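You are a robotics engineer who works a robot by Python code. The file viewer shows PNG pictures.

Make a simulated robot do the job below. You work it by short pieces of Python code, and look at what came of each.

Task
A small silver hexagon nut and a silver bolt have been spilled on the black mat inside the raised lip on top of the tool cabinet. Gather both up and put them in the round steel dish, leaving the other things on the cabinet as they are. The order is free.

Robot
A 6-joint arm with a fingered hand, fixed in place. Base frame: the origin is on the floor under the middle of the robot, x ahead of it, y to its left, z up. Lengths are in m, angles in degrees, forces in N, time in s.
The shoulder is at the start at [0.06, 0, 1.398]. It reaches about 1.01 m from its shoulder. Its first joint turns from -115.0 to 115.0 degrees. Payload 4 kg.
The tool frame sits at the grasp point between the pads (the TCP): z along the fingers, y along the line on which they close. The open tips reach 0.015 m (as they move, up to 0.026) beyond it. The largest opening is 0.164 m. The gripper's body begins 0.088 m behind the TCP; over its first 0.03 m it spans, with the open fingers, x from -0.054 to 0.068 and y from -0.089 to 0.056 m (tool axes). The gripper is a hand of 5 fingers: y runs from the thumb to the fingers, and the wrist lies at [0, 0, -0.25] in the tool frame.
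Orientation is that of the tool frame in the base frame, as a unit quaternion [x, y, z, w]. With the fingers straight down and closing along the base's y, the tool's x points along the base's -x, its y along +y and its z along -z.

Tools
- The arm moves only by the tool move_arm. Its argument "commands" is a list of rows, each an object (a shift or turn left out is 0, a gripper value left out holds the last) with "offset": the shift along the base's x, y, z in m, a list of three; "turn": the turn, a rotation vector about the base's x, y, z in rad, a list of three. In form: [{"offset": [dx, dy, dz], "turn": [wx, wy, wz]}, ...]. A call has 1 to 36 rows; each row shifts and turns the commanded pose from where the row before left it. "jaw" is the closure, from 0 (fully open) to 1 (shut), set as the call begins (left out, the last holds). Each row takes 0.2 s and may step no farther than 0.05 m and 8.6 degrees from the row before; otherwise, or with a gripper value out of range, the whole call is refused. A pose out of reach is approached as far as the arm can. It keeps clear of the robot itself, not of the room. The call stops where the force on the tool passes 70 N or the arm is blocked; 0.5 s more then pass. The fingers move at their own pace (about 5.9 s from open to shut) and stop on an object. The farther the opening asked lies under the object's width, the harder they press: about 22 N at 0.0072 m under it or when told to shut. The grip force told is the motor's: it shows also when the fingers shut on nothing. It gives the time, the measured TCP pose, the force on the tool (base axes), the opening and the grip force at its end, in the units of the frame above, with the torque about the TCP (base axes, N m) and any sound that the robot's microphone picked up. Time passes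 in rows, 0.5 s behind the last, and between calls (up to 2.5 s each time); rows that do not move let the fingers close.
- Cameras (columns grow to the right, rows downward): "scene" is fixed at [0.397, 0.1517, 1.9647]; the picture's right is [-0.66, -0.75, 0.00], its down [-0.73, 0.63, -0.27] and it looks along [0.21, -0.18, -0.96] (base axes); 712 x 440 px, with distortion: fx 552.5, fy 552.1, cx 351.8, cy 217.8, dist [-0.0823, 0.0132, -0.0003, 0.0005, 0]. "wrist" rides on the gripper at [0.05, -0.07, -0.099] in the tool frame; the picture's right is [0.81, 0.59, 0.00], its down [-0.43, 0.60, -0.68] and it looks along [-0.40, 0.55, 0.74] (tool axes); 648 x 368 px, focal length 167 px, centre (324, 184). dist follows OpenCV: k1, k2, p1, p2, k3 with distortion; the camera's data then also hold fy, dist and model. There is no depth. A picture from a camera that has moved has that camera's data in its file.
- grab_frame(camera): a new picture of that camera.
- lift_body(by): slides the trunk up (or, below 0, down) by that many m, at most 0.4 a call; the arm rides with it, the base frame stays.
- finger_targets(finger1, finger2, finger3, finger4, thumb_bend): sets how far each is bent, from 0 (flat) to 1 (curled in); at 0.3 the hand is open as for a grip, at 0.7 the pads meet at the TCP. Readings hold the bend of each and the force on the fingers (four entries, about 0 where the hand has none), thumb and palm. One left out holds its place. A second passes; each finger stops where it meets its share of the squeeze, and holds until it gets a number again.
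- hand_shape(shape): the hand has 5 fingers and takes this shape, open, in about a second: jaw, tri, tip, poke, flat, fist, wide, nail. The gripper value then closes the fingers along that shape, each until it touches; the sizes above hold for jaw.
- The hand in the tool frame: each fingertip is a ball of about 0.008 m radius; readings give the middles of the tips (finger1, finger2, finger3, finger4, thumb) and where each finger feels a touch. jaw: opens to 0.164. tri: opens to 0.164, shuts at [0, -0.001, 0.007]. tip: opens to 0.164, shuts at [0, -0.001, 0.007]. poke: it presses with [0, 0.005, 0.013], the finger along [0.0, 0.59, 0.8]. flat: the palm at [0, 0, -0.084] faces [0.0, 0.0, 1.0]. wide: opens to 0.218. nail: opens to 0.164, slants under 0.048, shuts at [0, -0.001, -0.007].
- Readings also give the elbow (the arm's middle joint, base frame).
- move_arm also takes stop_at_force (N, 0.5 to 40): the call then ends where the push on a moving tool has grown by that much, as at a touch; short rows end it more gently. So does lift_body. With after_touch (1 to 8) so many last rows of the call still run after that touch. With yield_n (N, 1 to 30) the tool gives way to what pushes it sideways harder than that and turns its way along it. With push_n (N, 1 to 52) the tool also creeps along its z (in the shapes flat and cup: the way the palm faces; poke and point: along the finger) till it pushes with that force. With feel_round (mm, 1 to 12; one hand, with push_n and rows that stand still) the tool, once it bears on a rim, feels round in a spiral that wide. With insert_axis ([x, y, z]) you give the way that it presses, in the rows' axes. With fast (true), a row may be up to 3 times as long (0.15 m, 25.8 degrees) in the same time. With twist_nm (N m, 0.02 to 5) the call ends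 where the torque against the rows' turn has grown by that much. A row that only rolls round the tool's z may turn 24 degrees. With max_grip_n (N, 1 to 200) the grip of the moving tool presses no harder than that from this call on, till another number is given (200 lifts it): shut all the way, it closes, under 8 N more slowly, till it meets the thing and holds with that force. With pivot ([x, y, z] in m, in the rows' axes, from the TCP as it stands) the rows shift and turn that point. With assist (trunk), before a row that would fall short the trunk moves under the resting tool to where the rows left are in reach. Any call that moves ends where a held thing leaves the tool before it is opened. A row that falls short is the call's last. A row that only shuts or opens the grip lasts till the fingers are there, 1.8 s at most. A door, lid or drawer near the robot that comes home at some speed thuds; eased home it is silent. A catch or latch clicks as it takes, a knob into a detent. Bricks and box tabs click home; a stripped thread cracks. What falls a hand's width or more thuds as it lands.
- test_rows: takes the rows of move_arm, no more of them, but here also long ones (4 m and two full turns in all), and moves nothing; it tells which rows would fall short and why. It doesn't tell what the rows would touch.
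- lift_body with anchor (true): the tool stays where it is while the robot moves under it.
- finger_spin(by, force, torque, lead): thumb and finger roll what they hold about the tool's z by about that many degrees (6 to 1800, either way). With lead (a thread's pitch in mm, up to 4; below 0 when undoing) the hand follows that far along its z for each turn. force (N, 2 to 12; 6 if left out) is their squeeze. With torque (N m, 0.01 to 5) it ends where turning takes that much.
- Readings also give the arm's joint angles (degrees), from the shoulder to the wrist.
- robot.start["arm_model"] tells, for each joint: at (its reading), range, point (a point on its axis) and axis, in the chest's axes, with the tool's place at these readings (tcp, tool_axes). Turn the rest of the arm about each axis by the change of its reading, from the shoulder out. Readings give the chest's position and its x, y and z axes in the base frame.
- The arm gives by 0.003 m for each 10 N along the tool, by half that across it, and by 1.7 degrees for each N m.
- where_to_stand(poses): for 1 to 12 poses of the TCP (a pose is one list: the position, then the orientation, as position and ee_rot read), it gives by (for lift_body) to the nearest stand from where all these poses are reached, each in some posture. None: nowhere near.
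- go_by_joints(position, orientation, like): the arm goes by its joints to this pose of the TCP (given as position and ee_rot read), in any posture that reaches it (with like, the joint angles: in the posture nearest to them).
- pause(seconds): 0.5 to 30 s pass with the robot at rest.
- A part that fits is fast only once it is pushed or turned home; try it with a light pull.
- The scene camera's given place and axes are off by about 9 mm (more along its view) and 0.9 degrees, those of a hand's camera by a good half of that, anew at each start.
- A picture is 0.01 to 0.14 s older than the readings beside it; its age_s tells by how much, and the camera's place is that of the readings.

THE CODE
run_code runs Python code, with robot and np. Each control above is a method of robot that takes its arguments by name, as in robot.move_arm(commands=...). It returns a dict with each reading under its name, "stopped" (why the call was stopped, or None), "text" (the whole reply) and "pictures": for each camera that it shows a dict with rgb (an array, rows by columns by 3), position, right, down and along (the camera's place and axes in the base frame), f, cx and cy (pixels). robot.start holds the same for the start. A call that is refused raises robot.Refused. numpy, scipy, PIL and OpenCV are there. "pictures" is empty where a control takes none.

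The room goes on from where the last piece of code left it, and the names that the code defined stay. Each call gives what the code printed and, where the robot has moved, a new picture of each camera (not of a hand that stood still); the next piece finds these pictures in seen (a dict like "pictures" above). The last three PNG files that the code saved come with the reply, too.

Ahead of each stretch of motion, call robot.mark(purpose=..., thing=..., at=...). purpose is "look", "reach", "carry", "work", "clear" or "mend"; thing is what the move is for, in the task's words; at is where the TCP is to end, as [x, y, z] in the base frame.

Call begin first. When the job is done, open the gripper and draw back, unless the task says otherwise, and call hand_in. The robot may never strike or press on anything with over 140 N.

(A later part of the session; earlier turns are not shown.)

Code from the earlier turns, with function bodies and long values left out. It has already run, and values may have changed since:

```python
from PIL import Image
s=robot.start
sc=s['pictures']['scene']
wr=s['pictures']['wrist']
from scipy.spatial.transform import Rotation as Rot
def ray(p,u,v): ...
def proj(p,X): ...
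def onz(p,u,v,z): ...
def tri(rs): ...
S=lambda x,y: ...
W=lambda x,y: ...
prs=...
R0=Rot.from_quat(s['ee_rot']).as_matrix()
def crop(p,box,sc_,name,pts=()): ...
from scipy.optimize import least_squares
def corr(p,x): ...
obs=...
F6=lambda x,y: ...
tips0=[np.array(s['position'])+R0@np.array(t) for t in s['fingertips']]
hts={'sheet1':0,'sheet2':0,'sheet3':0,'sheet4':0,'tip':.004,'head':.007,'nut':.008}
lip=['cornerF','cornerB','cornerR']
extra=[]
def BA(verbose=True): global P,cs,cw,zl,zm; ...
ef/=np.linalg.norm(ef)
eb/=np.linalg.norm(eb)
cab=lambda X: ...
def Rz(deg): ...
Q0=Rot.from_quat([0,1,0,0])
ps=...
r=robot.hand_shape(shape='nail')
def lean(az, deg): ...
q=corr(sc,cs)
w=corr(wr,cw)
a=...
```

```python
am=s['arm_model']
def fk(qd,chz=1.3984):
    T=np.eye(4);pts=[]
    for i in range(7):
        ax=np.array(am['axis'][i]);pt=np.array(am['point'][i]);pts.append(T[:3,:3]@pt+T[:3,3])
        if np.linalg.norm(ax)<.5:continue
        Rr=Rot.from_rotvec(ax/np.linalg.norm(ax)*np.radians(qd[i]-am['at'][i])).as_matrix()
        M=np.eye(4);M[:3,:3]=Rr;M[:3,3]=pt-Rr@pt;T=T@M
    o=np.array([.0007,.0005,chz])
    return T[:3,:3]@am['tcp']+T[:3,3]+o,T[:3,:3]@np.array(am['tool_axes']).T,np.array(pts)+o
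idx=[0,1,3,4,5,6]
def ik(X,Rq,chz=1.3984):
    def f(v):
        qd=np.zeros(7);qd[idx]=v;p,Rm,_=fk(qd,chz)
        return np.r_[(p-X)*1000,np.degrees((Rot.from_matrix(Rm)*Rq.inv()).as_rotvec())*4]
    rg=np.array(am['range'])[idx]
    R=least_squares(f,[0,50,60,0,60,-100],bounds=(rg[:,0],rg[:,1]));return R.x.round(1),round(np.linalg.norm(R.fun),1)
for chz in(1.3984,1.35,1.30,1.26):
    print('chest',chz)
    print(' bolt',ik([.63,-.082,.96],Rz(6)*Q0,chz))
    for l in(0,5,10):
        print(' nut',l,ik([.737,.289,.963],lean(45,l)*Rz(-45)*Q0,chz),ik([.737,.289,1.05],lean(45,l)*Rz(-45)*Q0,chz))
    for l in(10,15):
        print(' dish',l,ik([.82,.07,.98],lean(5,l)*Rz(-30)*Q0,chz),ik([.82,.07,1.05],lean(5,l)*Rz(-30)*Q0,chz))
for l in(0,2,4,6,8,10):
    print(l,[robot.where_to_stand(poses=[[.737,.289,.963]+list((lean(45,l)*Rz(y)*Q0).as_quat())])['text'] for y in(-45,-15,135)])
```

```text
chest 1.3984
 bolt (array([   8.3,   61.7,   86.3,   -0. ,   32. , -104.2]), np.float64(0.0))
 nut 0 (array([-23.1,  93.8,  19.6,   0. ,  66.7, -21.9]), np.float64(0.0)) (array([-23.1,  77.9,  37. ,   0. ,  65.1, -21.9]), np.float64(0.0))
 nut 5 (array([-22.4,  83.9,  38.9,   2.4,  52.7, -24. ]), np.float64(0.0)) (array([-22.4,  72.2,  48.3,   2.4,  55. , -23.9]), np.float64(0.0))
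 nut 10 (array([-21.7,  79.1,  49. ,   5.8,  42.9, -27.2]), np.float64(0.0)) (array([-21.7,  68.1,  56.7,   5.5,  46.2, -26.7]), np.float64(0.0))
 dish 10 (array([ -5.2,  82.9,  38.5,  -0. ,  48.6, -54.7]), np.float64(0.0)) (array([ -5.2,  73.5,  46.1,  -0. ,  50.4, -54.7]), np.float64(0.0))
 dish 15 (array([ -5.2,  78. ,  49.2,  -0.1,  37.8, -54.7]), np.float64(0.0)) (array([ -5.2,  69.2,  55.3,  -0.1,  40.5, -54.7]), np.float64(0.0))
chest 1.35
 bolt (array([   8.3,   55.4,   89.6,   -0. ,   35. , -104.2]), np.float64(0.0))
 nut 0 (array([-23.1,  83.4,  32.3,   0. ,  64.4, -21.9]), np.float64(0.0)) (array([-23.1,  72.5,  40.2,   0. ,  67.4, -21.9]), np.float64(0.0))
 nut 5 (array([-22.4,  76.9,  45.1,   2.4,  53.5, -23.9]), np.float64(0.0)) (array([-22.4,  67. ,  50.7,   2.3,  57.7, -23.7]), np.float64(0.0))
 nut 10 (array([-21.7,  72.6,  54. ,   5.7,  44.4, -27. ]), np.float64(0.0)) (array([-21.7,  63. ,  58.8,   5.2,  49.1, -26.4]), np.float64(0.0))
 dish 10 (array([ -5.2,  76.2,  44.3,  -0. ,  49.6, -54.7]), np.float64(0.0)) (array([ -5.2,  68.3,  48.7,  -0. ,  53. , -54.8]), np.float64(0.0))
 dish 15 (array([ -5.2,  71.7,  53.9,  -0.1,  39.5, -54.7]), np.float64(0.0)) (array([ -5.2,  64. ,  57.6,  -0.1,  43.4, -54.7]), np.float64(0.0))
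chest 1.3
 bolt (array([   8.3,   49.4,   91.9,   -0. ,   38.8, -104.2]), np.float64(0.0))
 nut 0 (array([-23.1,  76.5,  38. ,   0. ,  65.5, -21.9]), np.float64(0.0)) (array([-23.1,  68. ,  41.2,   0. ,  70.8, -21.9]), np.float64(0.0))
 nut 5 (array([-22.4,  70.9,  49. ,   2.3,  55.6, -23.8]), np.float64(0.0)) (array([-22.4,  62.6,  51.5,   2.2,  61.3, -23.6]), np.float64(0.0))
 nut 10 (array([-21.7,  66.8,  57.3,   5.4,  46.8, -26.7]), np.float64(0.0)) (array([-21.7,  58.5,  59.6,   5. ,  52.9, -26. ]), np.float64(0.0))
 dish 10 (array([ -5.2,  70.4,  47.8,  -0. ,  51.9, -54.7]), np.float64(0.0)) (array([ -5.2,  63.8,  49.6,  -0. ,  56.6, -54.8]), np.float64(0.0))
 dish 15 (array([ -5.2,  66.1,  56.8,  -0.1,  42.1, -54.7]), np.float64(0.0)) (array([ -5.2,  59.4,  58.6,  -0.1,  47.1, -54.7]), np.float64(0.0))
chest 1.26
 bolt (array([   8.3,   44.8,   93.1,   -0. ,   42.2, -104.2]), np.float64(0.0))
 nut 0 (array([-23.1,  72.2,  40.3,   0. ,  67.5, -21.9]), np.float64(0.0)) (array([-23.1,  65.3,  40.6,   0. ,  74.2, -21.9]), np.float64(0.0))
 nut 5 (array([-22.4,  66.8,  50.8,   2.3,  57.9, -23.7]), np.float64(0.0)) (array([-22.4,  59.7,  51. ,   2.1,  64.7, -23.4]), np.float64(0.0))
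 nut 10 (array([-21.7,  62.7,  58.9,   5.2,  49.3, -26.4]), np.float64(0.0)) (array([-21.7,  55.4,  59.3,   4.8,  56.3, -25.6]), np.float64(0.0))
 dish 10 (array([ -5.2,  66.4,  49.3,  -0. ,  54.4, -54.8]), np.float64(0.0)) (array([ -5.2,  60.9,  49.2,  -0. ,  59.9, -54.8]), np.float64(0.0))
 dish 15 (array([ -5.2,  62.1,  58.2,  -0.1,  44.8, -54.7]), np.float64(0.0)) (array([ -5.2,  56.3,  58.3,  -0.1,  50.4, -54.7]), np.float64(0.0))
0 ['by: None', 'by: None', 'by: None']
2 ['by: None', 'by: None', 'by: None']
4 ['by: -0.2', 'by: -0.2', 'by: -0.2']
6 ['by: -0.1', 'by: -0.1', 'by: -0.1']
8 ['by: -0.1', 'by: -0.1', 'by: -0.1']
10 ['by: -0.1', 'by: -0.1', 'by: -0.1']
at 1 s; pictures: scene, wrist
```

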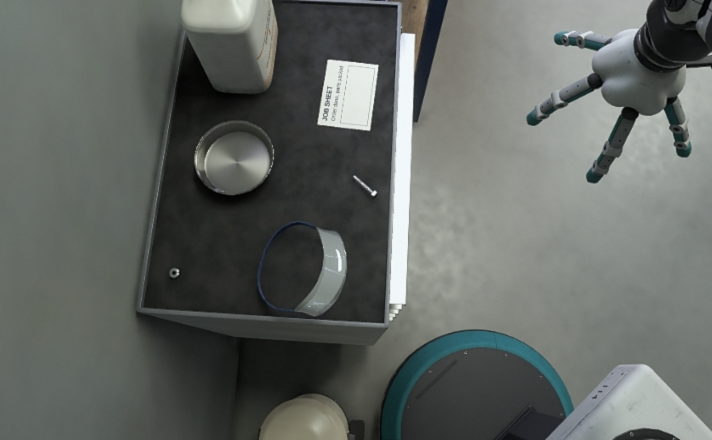

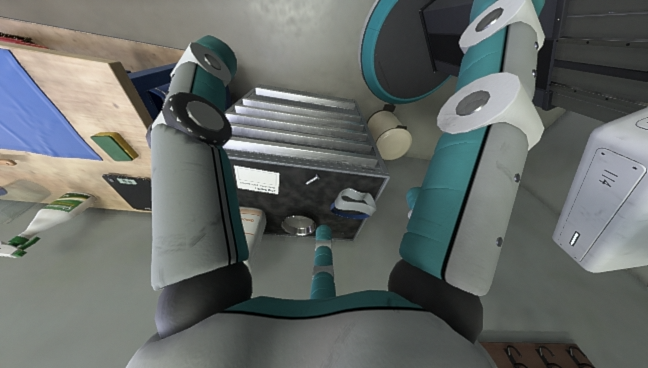

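```python
from scipy.interpolate import PchipInterpolator
from scipy.spatial.transform import Slerp
def pose(r): return np.array(r['position']),Rot.from_quat(r['ee_rot'])
def rows(p0,R0_,wps,R1,n):
    pts=np.array([p0]+list(wps),float);d=np.r_[0,np.cumsum(np.linalg.norm(np.diff(pts,axis=0),axis=1)+1e-6)];d/=d[-1]
    sp=PchipInterpolator(d,pts);t=np.linspace(0,1,n+1);u=.25*t+.75*(3*t**2-2*t**3);u=np.clip(u,0,1)
    X=sp(u);Rs=Slerp([0,1],Rot.concatenate([R0_,R1]))(u)
    return [{'offset':(X[i+1]-X[i]).tolist(),'turn':(Rs[i+1]*Rs[i].inv()).as_rotvec().tolist()} for i in range(n)]
def show(r):
    for k in('stopped','position','ee_rot','force','torque','opening','grasp_force','finger forces','fingertips','joint angles'):print(k,r.get(k))
robot.mark(purpose='reach',thing='silver bolt',at=[.63,-.082,1.025])
r=robot.lift_body(by=-.12);print(r['position'],r['chest position'],r['stopped'])
Rc=Rz(6)*Q0
r=robot.move_arm(commands=rows(pose(r)[0],Q0,[[.56,-.15,1.11],[.63,-.082,1.025]],Rc,22),jaw=.87)
print(r['text']);r1=r
```

```text
[0.4226, -0.3009, 1.1917] [0.0017, 0.0, 1.2793] None
time: 8.4
position: [0.6294, -0.0783, 1.0252]
ee_rot: [-0.053, 0.999, -0.001, -0.002]
force: [0.7, -0.1, 0.4]
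torque: [-0.03, 0.03, 0.0]
opening: 0.0214
grasp_force: 0.0
shape: nail
bend: [0.0, 0.71, 0.71, 0.0, 0.59]
finger forces: [0.1, 0.0, 0.0, 0.0, 0.0, 0.0]
fingertips: [[0.1135, -0.0373, -0.0108], [0.0106, 0.0148, -0.0075], [-0.0113, 0.0151, -0.0066], [-0.1131, -0.0375, -0.0113], [0.0001, -0.0192, -0.0074]]
joint angles: [8.0, 39.4, 0.0, 94.2, -0.1, 46.5, -104.1]
elbow: [0.3104, -0.0359, 1.5269]
joints allow a turn about the tool's z of: [270.0, -60.0]
trunk travel left (down, up): [-0.806, 0.184]
chest position: [0.0022, 0.0008, 1.2788]
chest axes: [[1.0, 0.0, -0.0018], [0.0, 1.0, -0.0005], [0.0018, 0.0005, 1.0]]
at 8 s; pictures: scene, wrist
```

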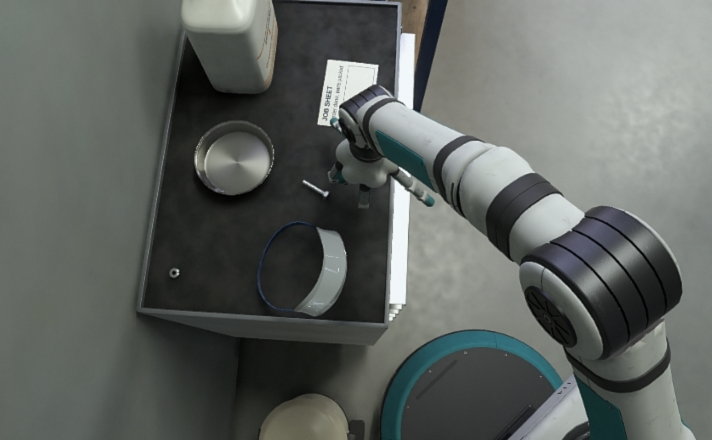

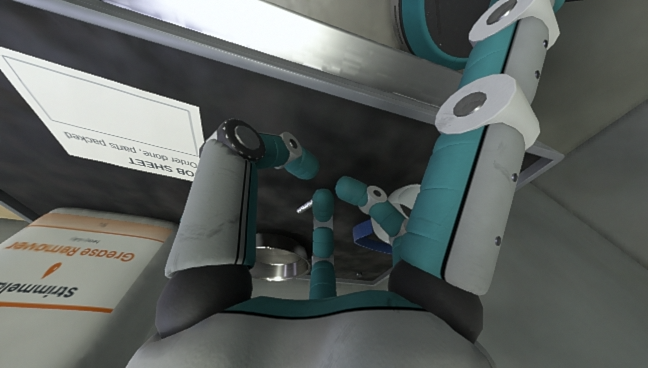

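```python
sc1,wr1=seen['scene'],seen['wrist']
g=robot.grab_frame(camera='scene');print(g['text']);sc1b=g['pictures']['scene']
print({k:v for k,v in wr1.items() if k!='rgb'},list(r1['pictures']))
crop(sc1b,(280,100,450,230),8,'a.png',[proj(corr(sc,cs),pose(r1)[0]+pose(r1)[1].apply(t)) for t in r1['fingertips']])
crop(wr1,(0,0,648,368),3,'b.png',[proj(corr(wr1,cw),P[n]) for n in P])
crop(wr1,(240,130,420,300),8,'c.png',[proj(corr(wr1,cw),pose(r1)[0]+pose(r1)[1].apply(t)) for t in r1['fingertips']])
```

```text
taken
{'position': array([ 0.5886, -0.1541,  1.1251]), 'right': array([-0.8671,  0.498 ,  0.0019]), 'down': array([0.3685, 0.6391, 0.6751]), 'along': array([ 0.335 ,  0.5862, -0.7377]), 'f': 167.3, 'cx': 324.0, 'cy': 184.0, 'age_s': 0.121} []
at 8 s; pictures: a.png, b.png, c.png
```

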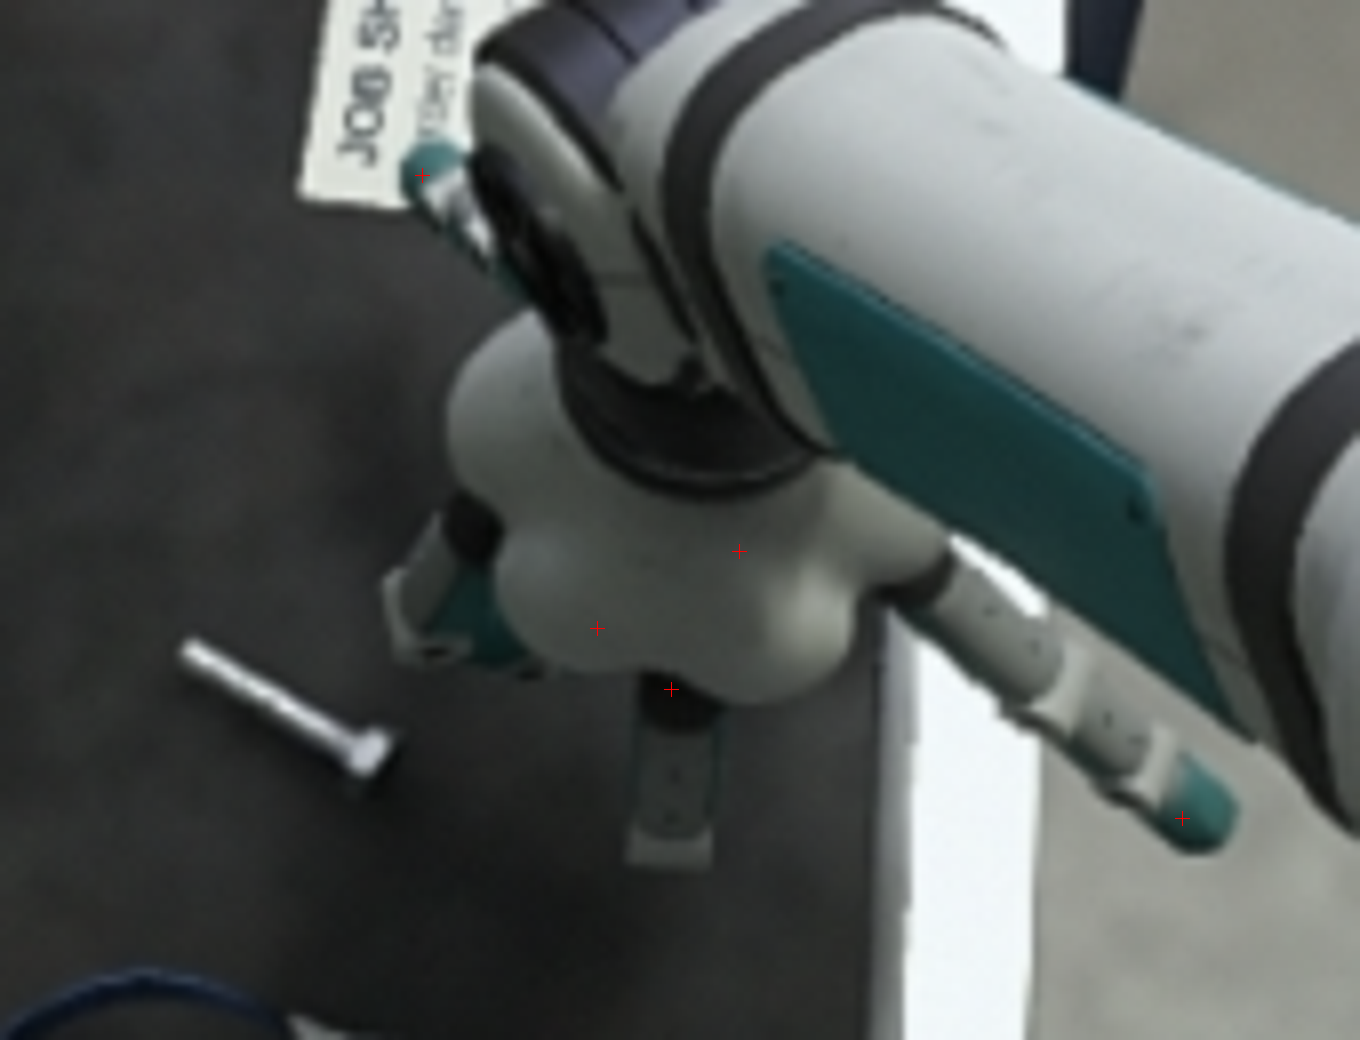

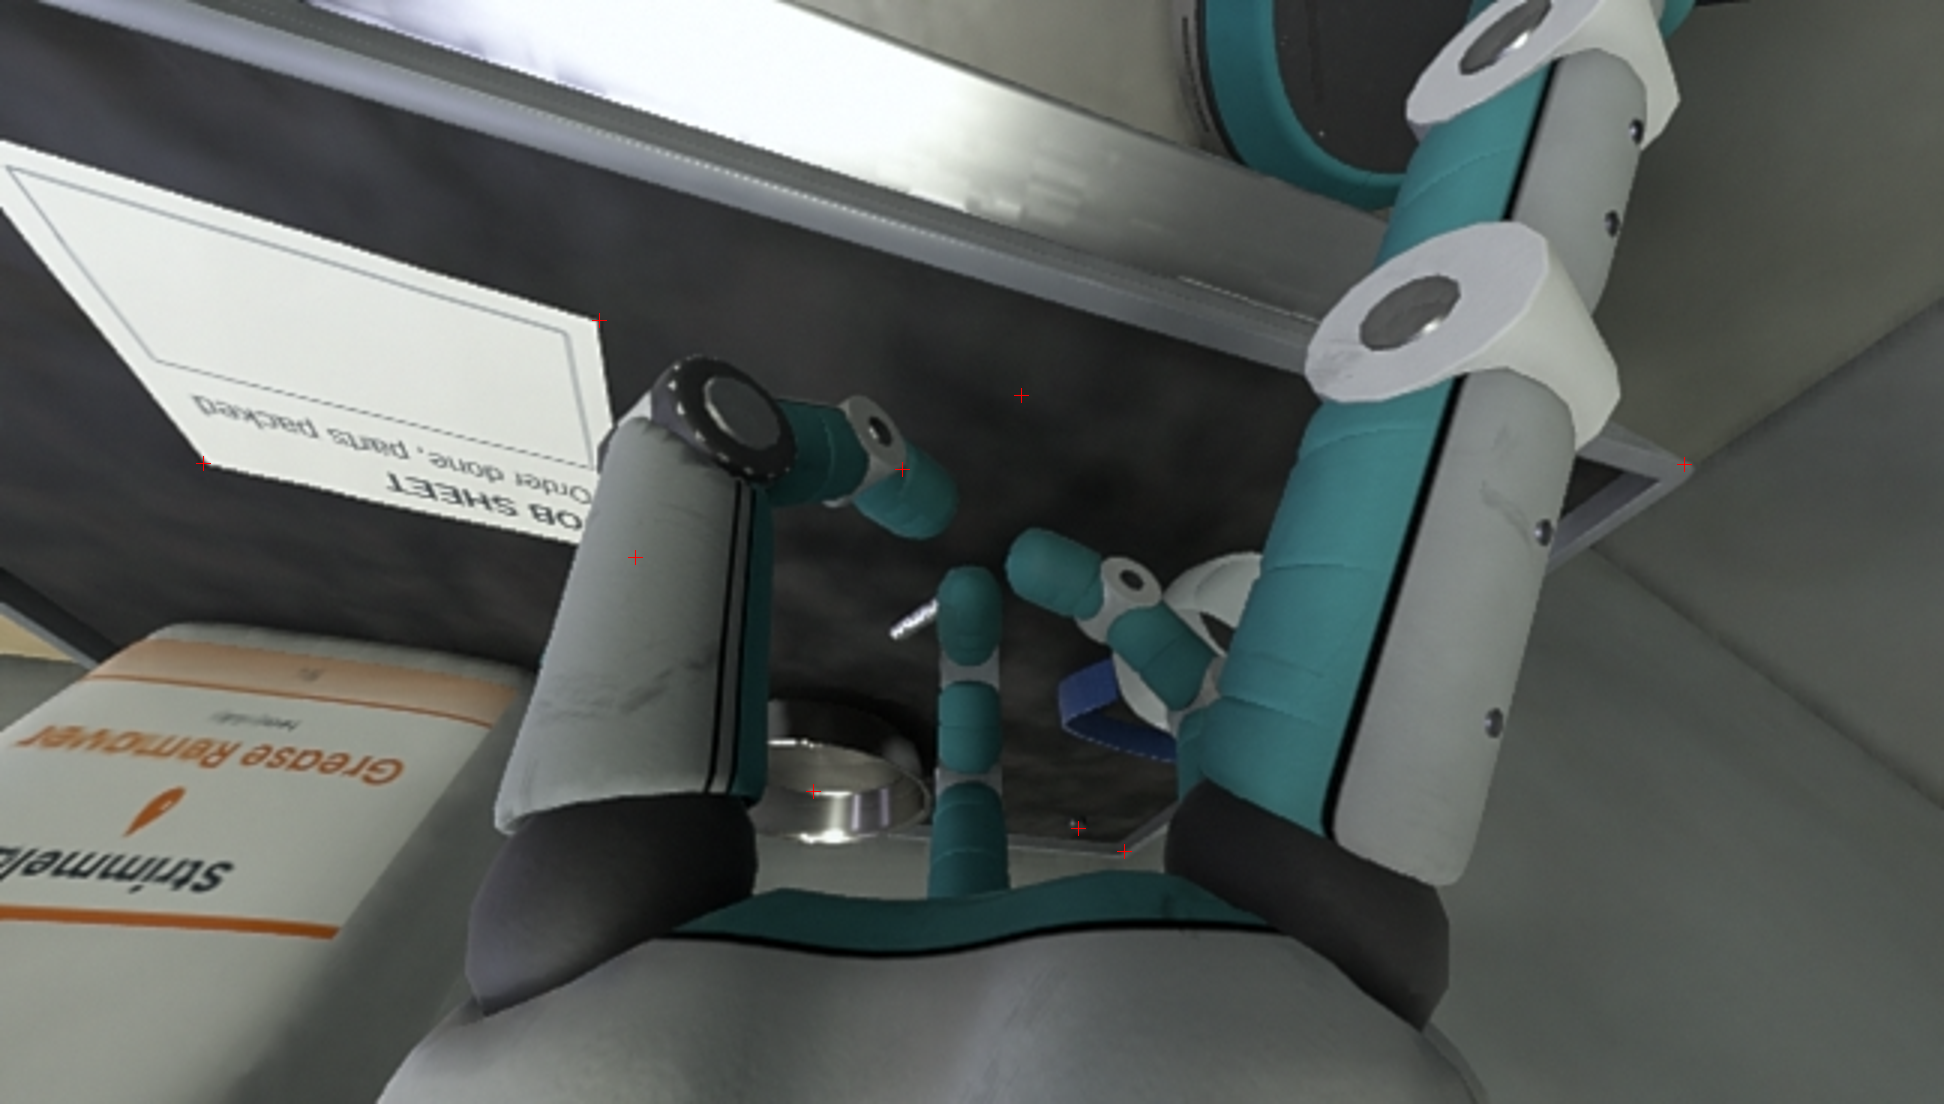

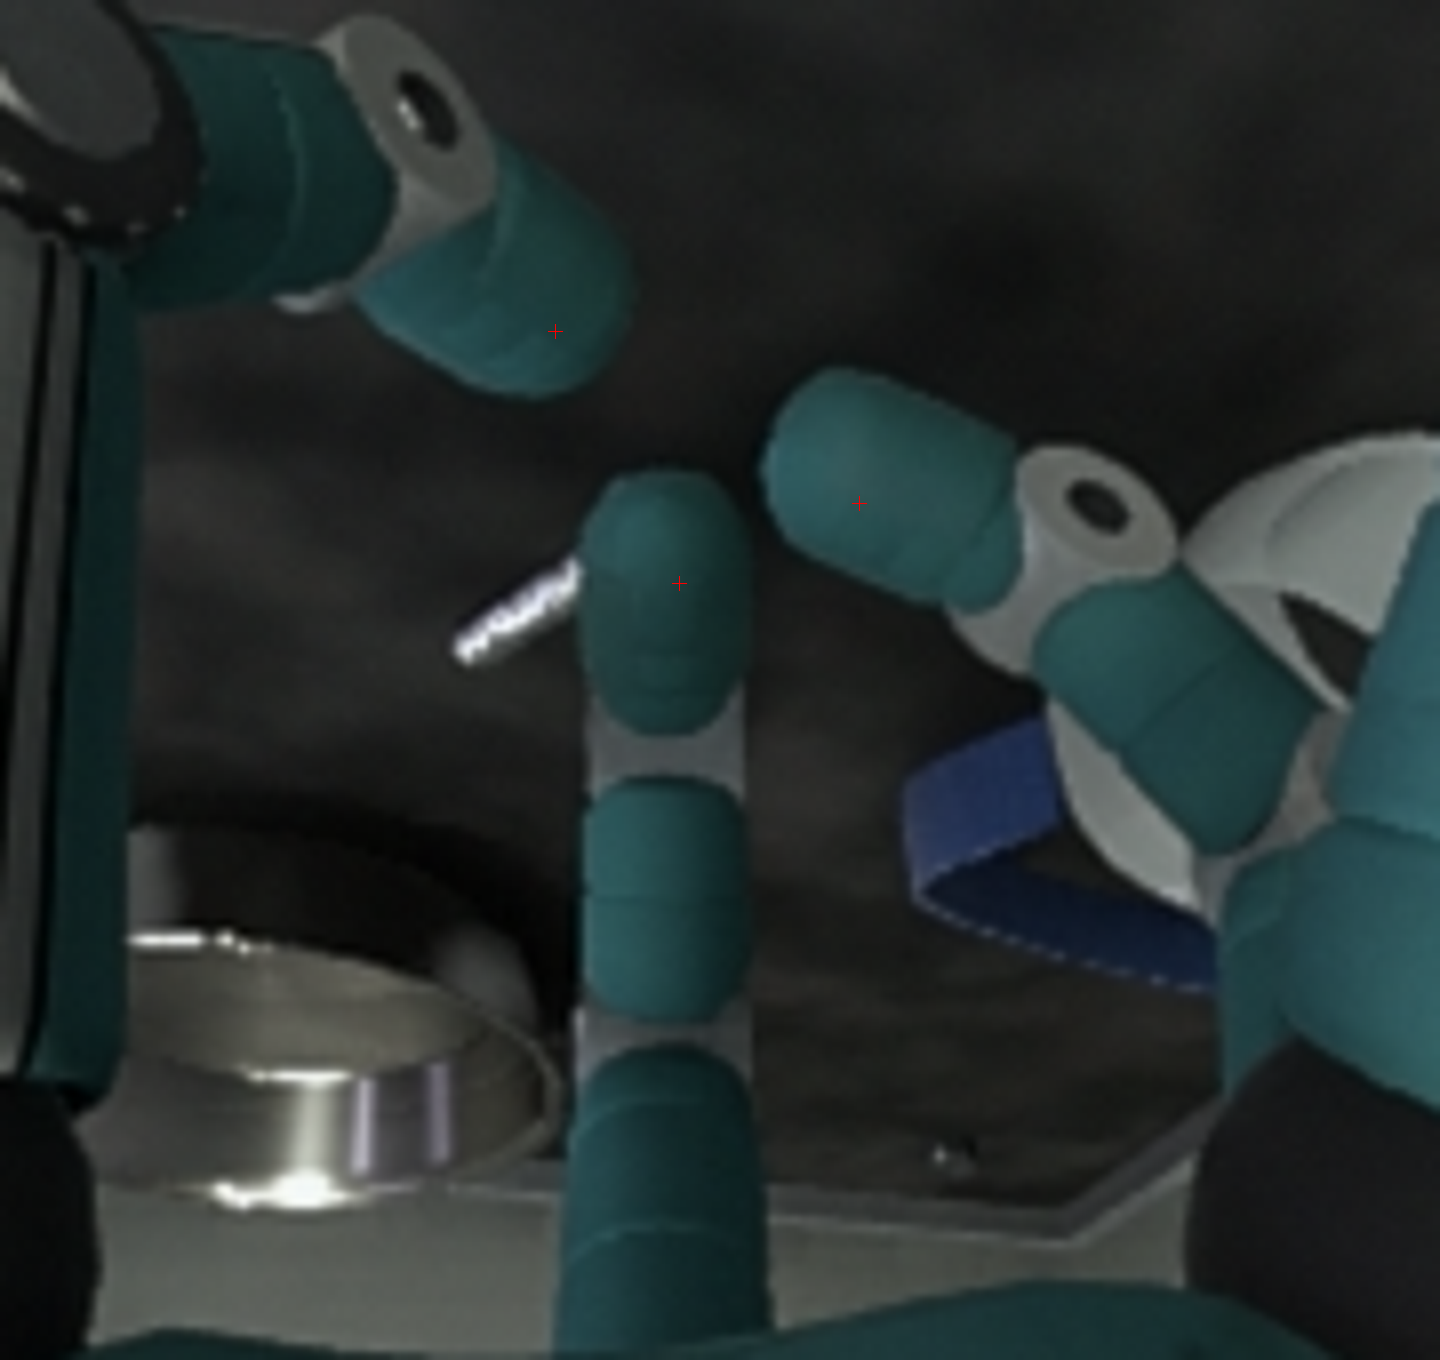

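```python
def C(box,k,x,y): return (box[0]+(x+.5)/k-.5,box[1]+(y+.5)/k-.5)
tipw=lambda r,i:pose(r)[0]+pose(r)[1].apply(r['fingertips'][i])
A_=lambda x,y:C((280,100),8,x,y);B_=lambda x,y:C((0,0),3,x,y);C_=lambda x,y:C((240,130),8,x,y)
obs+=[('w',wr1,'sheet2',B_(598,321),.5),('w',wr1,'sheet4',B_(206,464),.5),('w',wr1,'cornerF',B_(1695,467),1.5),('w',wr1,'cornerB',C_(1075,1245),.7),('w',wr1,'nut',C_(955,1160),.7),
('w',wr1,'tip2',C_(458,655),.7),('s',sc,'tip2',A_(184,652),.6),('s',sc,'head2',A_(370,757),.6),('s',sc,tipw(r1,0),A_(1200,818),1.2),('s',sc,tipw(r1,3),A_(435,175),1.2)]
hts.update(tip2=.005,head2=.008)
BA()
d=P['tip2']-P['head2'];print(np.linalg.norm(d),np.degrees(np.arctan2(d[1],d[0])))
# goggles strap
q=corr(sc,cs);print(onz(corr(wr1,cw),*C_(905,780),zm),onz(corr(wr1,cw),*C_(1040,720),zm))
```

```text
cs [ 0.0016  0.0039  0.004  -0.0113 -0.0064  0.0095] cw [ 0.002  -0.0018  0.0007 -0.0086  0.0008  0.0007] mat 0.9616316267930715 0.0022305081443880926 lip 0.9688252606167392 cost 14.522748201589057
cornerB [0.7297 0.3871 0.9687] [0.0024 0.003  0.0025]
cornerF [0.4092 0.0657 0.9689] [0.0014 0.0019 0.0024]
cornerR [ 0.886  -0.41    0.9688] [0.0035 0.003  0.0027]
dishrim [0.8311 0.0724 0.997 ] [0.0053 0.0032 0.0089]
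head [ 0.6108 -0.0825  0.969 ] [0.0016 0.0017 0.0024]
head2 [ 0.6686 -0.0136  0.9696] [0.0019 0.0018 0.0024]
nut [0.7399 0.2924 0.9689] [0.0023 0.0026 0.0023]
sheet1 [ 0.8106 -0.2765  0.9616] [0.0036 0.0031 0.0024]
sheet2 [ 0.7127 -0.1651  0.9613] [0.0017 0.0014 0.0024]
sheet3 [ 0.7921 -0.0961  0.9619] [0.0022 0.0018 0.0024]
sheet4 [ 0.8883 -0.207   0.9615] [0.0028 0.0017 0.0023]
tip [ 0.662  -0.0772  0.9661] [0.0018 0.0017 0.0024]
tip2 [0.7205 0.0013 0.9668] [0.0018 0.0017 0.0023]
0.05399407764412037 15.973939704122536
[0.6688 0.0907 0.9616] [0.6359 0.0841 0.9616]
at 8 s; pictures: none, as the robot has not moved
```

```python
q=corr(sc,cs);w1=corr(wr1,cw);w0=corr(wr,cw)
crop(sc,(250,210,360,325),10,'a.png')
# rays from the wrist view, sampled by height and drawn into scene
for nm,uv in dict(sb1=(1040,720),sb2=(905,780),st1=(1062,820),st2=(918,900),gtop=(1100,860),gtop2=(1190,915),glow=(1185,550),glow2=(1420,435)).items():
    print(nm,[(z,onz(w1,*C_(*uv),zm+z)[:2].round(3),((proj(q,onz(w1,*C_(*uv),zm+z))-[250,210]+.5)*10).round()) for z in(0,.02,.04,.06)])
p1,R1=pose(r1)
for z in(.03,.04,.05):
    X=onz(q,*A_(668,865),p1[2]+z);t=R1.inv().apply(X-p1);print(z,t,np.hypot(*t[:2]))
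# finger planes from the wrist view
def inplane(uv,dirn):
    o,d=ray(w1,*uv);o=R1.inv().apply(o-p1);d=R1.inv().apply(d);n=np.array([-dirn[1],dirn[0],0]);off=.008*np.sign(o@n)
    X=o+d*(off-o@n)/(d@n);return X,X[:2]@dirn
print('thumb PIP',inplane(B_(735,412),np.array([0,-1])),'DIP',inplane(B_(878,432),np.array([0,-1])))
print('f2 DIP',inplane(B_(1131,580),np.array([.588,.809])),'PIP',inplane(B_(1240,680),np.array([.588,.809])))
```

```text
sb1 [(0, array([0.636, 0.084]), array([482., 319.])), (0.02, array([0.63 , 0.055]), array([615., 215.])), (0.04, array([0.624, 0.025]), array([753., 108.])), (0.06, array([ 0.618, -0.004]), array([895.,  -3.]))]
sb2 [(0, array([0.669, 0.091]), array([341., 213.])), (0.02, array([0.659, 0.061]), array([489., 122.])), (0.04, array([0.648, 0.03 ]), array([642.,  27.])), (0.06, array([0.638, 0.   ]), array([801., -72.]))]
st1 [(0, array([0.645, 0.124]), array([288., 423.])), (0.02, array([0.637, 0.089]), array([443., 307.])), (0.04, array([0.63 , 0.055]), array([603., 188.])), (0.06, array([0.623, 0.021]), array([769.,  65.]))]
st2 [(0, array([0.687, 0.141]), array([ 72., 317.])), (0.02, array([0.675, 0.105]), array([249., 213.])), (0.04, array([0.662, 0.068]), array([433., 106.])), (0.06, array([0.65 , 0.032]), array([623.,  -4.]))]
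gtop [(0, array([0.643, 0.145]), array([206., 506.])), (0.02, array([0.636, 0.108]), array([370., 381.])), (0.04, array([0.629, 0.071]), array([540., 252.])), (0.06, array([0.622, 0.034]), array([715., 119.]))]
gtop2 [(0, array([0.631, 0.182]), array([ 88., 683.])), (0.02, array([0.626, 0.141]), array([267., 538.])), (0.04, array([0.62 , 0.099]), array([450., 388.])), (0.06, array([0.615, 0.058]), array([640., 233.]))]
glow [(0, array([0.596, 0.047]), array([773., 349.])), (0.02, array([0.595, 0.022]), array([875., 241.])), (0.04, array([ 0.593, -0.002]), array([980., 131.])), (0.06, array([ 0.592, -0.027]), array([1088.,   16.]))]
glow2 [(0, array([0.554, 0.039]), array([956., 483.])), (0.02, array([0.558, 0.015]), array([1038.,  360.])), (0.04, array([ 0.562, -0.009]), array([1123.,  234.])), (0.06, array([ 0.566, -0.033]), array([1210.,  103.]))]
0.03 [ 0.0399  0.0517 -0.0299] 0.06533162285717915
0.04 [ 0.0418  0.0539 -0.0399] 0.06826153271631673
0.05 [ 0.0437  0.0562 -0.0499] 0.07119180889729869
thumb PIP (array([ 0.008 , -0.0636, -0.0381]), np.float64(0.06356386721172892)) DIP (array([ 0.008 , -0.042 , -0.0124]), np.float64(0.041953865176865335))
f2 DIP (array([ 0.0296,  0.0271, -0.01  ]), np.float64(0.039368356164841196)) PIP (array([ 0.0422,  0.0444, -0.0349]), np.float64(0.06073411488696586))
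at 8 s; pictures: a.png
```

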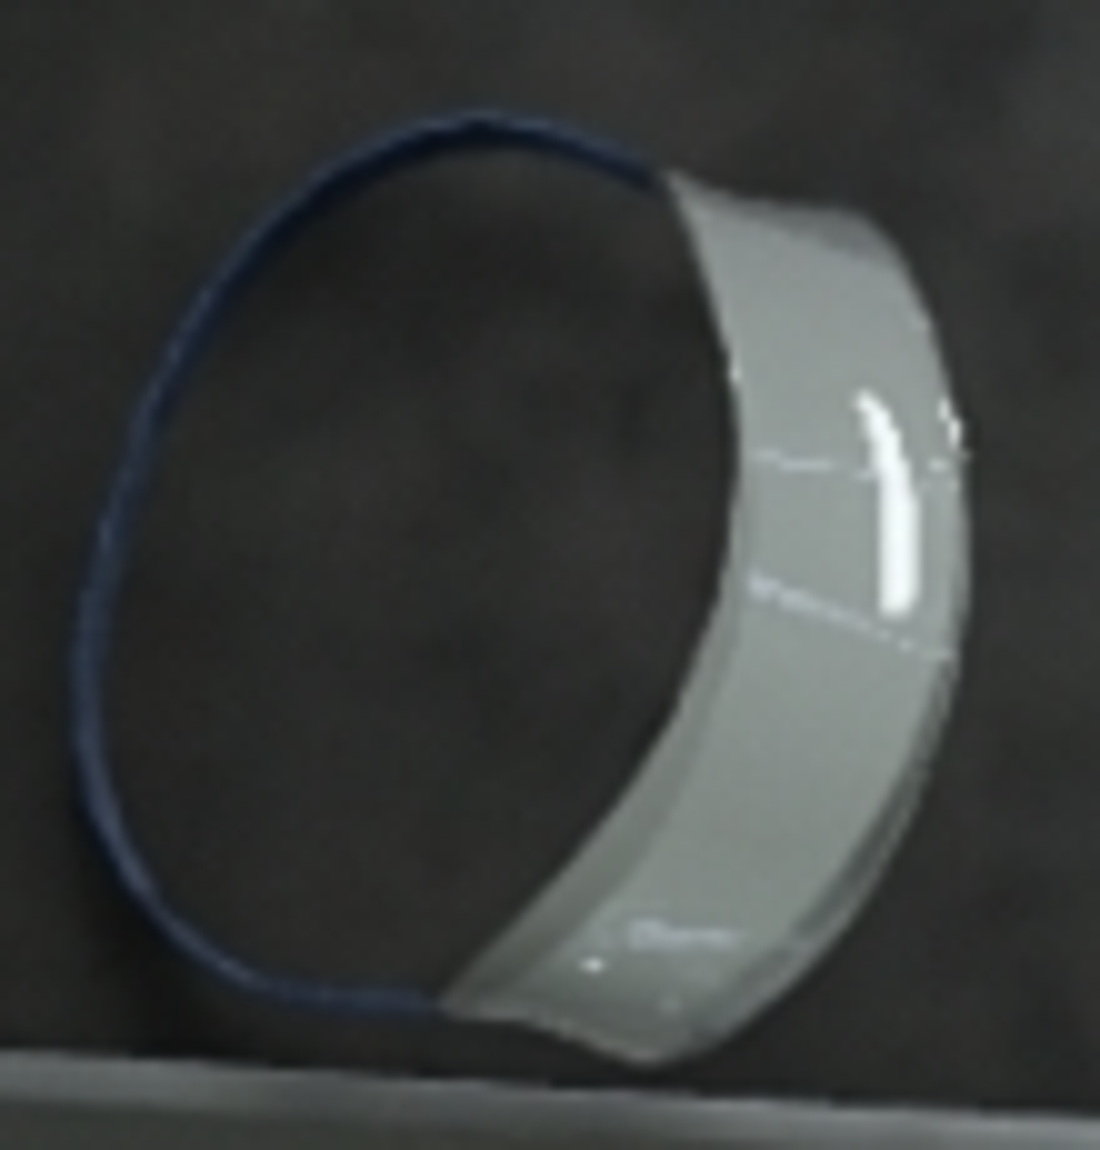

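```python
def handpts(dr=0):
    out=[]
    def seg(a,b,ra,rb,nm):
        for t in np.linspace(0,1,10):out.append((nm,np.array(a)*(1-t)+np.array(b)*t,ra*(1-t)+rb*t))
    for nm,d in(('f2',(.588,.809)),('f3',(-.588,.809)),('th',(0,-1))):
        f=lambda r,z:[d[0]*r,d[1]*r,z]
        seg(f(.042,-.088),f(.061+dr,-.036),.011,.0105,nm);seg(f(.061+dr,-.036),f(.040+dr,-.011),.0105,.009,nm);seg(f(.040+dr,-.011),f(.0187+dr,-.007),.009,.008,nm)
    for nm,sx in(('f1',1),('f4',-1)):seg([sx*.04,-.013,-.088],[sx*.1133,-.0374,-.011],.011,.0085,nm)
    return out
G_=lambda x,y:C((250,210),10,x,y)
def dens(a,n=12):
    a=np.array(a);return np.concatenate([np.linspace(a[i],a[i+1],n) for i in range(len(a)-1)])
strap=dens([onz(q,*G_(*a),zm+.04) for a in[(665,172),(570,125),(480,108),(400,128),(320,175),(220,270),(140,420),(95,550),(72,680),(90,830),(160,940),(280,1005),(440,1018)]])
gog=dens([onz(q,*G_(*a),zm+.05) for a in[(668,168),(740,198),(865,212),(925,310),(965,470)]])
OB={'strap':np.concatenate([strap-[0,0,h] for h in(0,.005,.01,.015,.02)]),'gog':np.concatenate([gog-[0,0,h] for h in np.arange(-.01,.05,.005)])}
dc=onz(q,*S(470,652),zm+.002);print(dc)
th=np.linspace(0,2*np.pi,180)
OB['dish']=np.concatenate([np.c_[dc[0]+(.064+.012*t)*np.cos(th),dc[1]+(.064+.012*t)*np.sin(th),0*th+zm+.036*t] for t in np.linspace(0,1,8)])
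def clear(X,Rq,dr=0):
    hp=handpts(dr);W_=X+Rq.apply([h[1] for h in hp]);rr=np.array([h[2] for h in hp]);o={}
    for k,v in OB.items():
        D=np.linalg.norm(W_[:,None]-v[None],axis=2).min(1)-rr;i=D.argmin();o[k]=(hp[i][0],round(float(D[i])*1000,1))
    return o
ax=(P['tip2']-P['head2']);ax[2]=0;ax/=np.linalg.norm(ax)
for a in(.024,.028):
  for y in(4,8,12,16):
    Rq=Rz(y)*Q0;X=P['head2']+a*ax+Rq.apply([0,.001,0]);X[2]=zm+.001
    print(a,y,X,clear(X,Rq,-.001))
```

```text
[0.833  0.072  0.9636]
0.024 4 [ 0.6916 -0.006   0.9626] {'strap': ('f2', 5.3), 'gog': ('f2', 20.3), 'dish': ('f3', 26.4)}
0.024 8 [ 0.6915 -0.006   0.9626] {'strap': ('f2', 5.9), 'gog': ('f2', 17.8), 'dish': ('f4', 20.3)}
0.024 12 [ 0.6915 -0.006   0.9626] {'strap': ('f2', 7.6), 'gog': ('f2', 16.0), 'dish': ('f4', 13.7)}
0.024 16 [ 0.6914 -0.006   0.9626] {'strap': ('f2', 9.6), 'gog': ('f2', 15.2), 'dish': ('f4', 7.5)}
0.028 4 [ 0.6955 -0.0049  0.9626] {'strap': ('f2', 6.7), 'gog': ('f2', 23.9), 'dish': ('f3', 22.4)}
0.028 8 [ 0.6954 -0.0049  0.9626] {'strap': ('f2', 7.0), 'gog': ('f2', 21.2), 'dish': ('f4', 17.9)}
0.028 12 [ 0.6953 -0.0049  0.9626] {'strap': ('f2', 8.0), 'gog': ('f2', 19.2), 'dish': ('f4', 11.3)}
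0.028 16 [ 0.6953 -0.0049  0.9626] {'strap': ('f2', 10.0), 'gog': ('f2', 17.9), 'dish': ('f4', 5.2)}
at 8 s; pictures: none, as the robot has not moved
```

```python
robot.mark(purpose='reach',thing='silver bolt',at=[.6914,-.006,.984])
Rn=Rz(15)*Q0
r=robot.move_arm(commands=rows(pose(r)[0],Rc,[[.683,-.016,1.015],[.6914,-.0065,.984]],Rn,9));Rc=Rn
show(r);r2=r
wr2=robot.grab_frame(camera='wrist')['pictures']['wrist'];sc2=robot.grab_frame(camera='scene')['pictures']['scene']
w=corr(wr2,cw)
crop(wr2,(240,110,420,280),8,'a.png',[proj(w,P[n]) for n in('tip2','head2')]+[proj(w,tipw(r,i)) for i in(1,2,4)])
crop(wr2,(0,0,648,368),3,'b.png',[proj(w,P[n]) for n in P])
crop(sc2,(230,100,400,260),8,'c.png',[proj(q,tipw(r,i)) for i in range(5)])
```

```text
stopped None
position [0.6929, -0.0114, 0.9818]
ee_rot [-0.131, 0.991, -0.002, 0.0]
force [0.3, 0.6, -0.2]
torque [-0.05, -0.02, 0.02]
opening 0.0214
grasp_force 0.0
finger forces [0.0, 0.0, 0.0, 0.1, 0.0, 0.1]
fingertips [[0.1135, -0.0373, -0.0108], [0.0106, 0.0148, -0.0075], [-0.0113, 0.0151, -0.0066], [-0.1131, -0.0375, -0.0113], [0.0001, -0.0192, -0.0074]]
joint angles [1.0, 51.1, 0.0, 79.9, -0.2, 48.8, -105.9]
at 11 s; pictures: scene, wrist, a.png, b.png, c.png
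```

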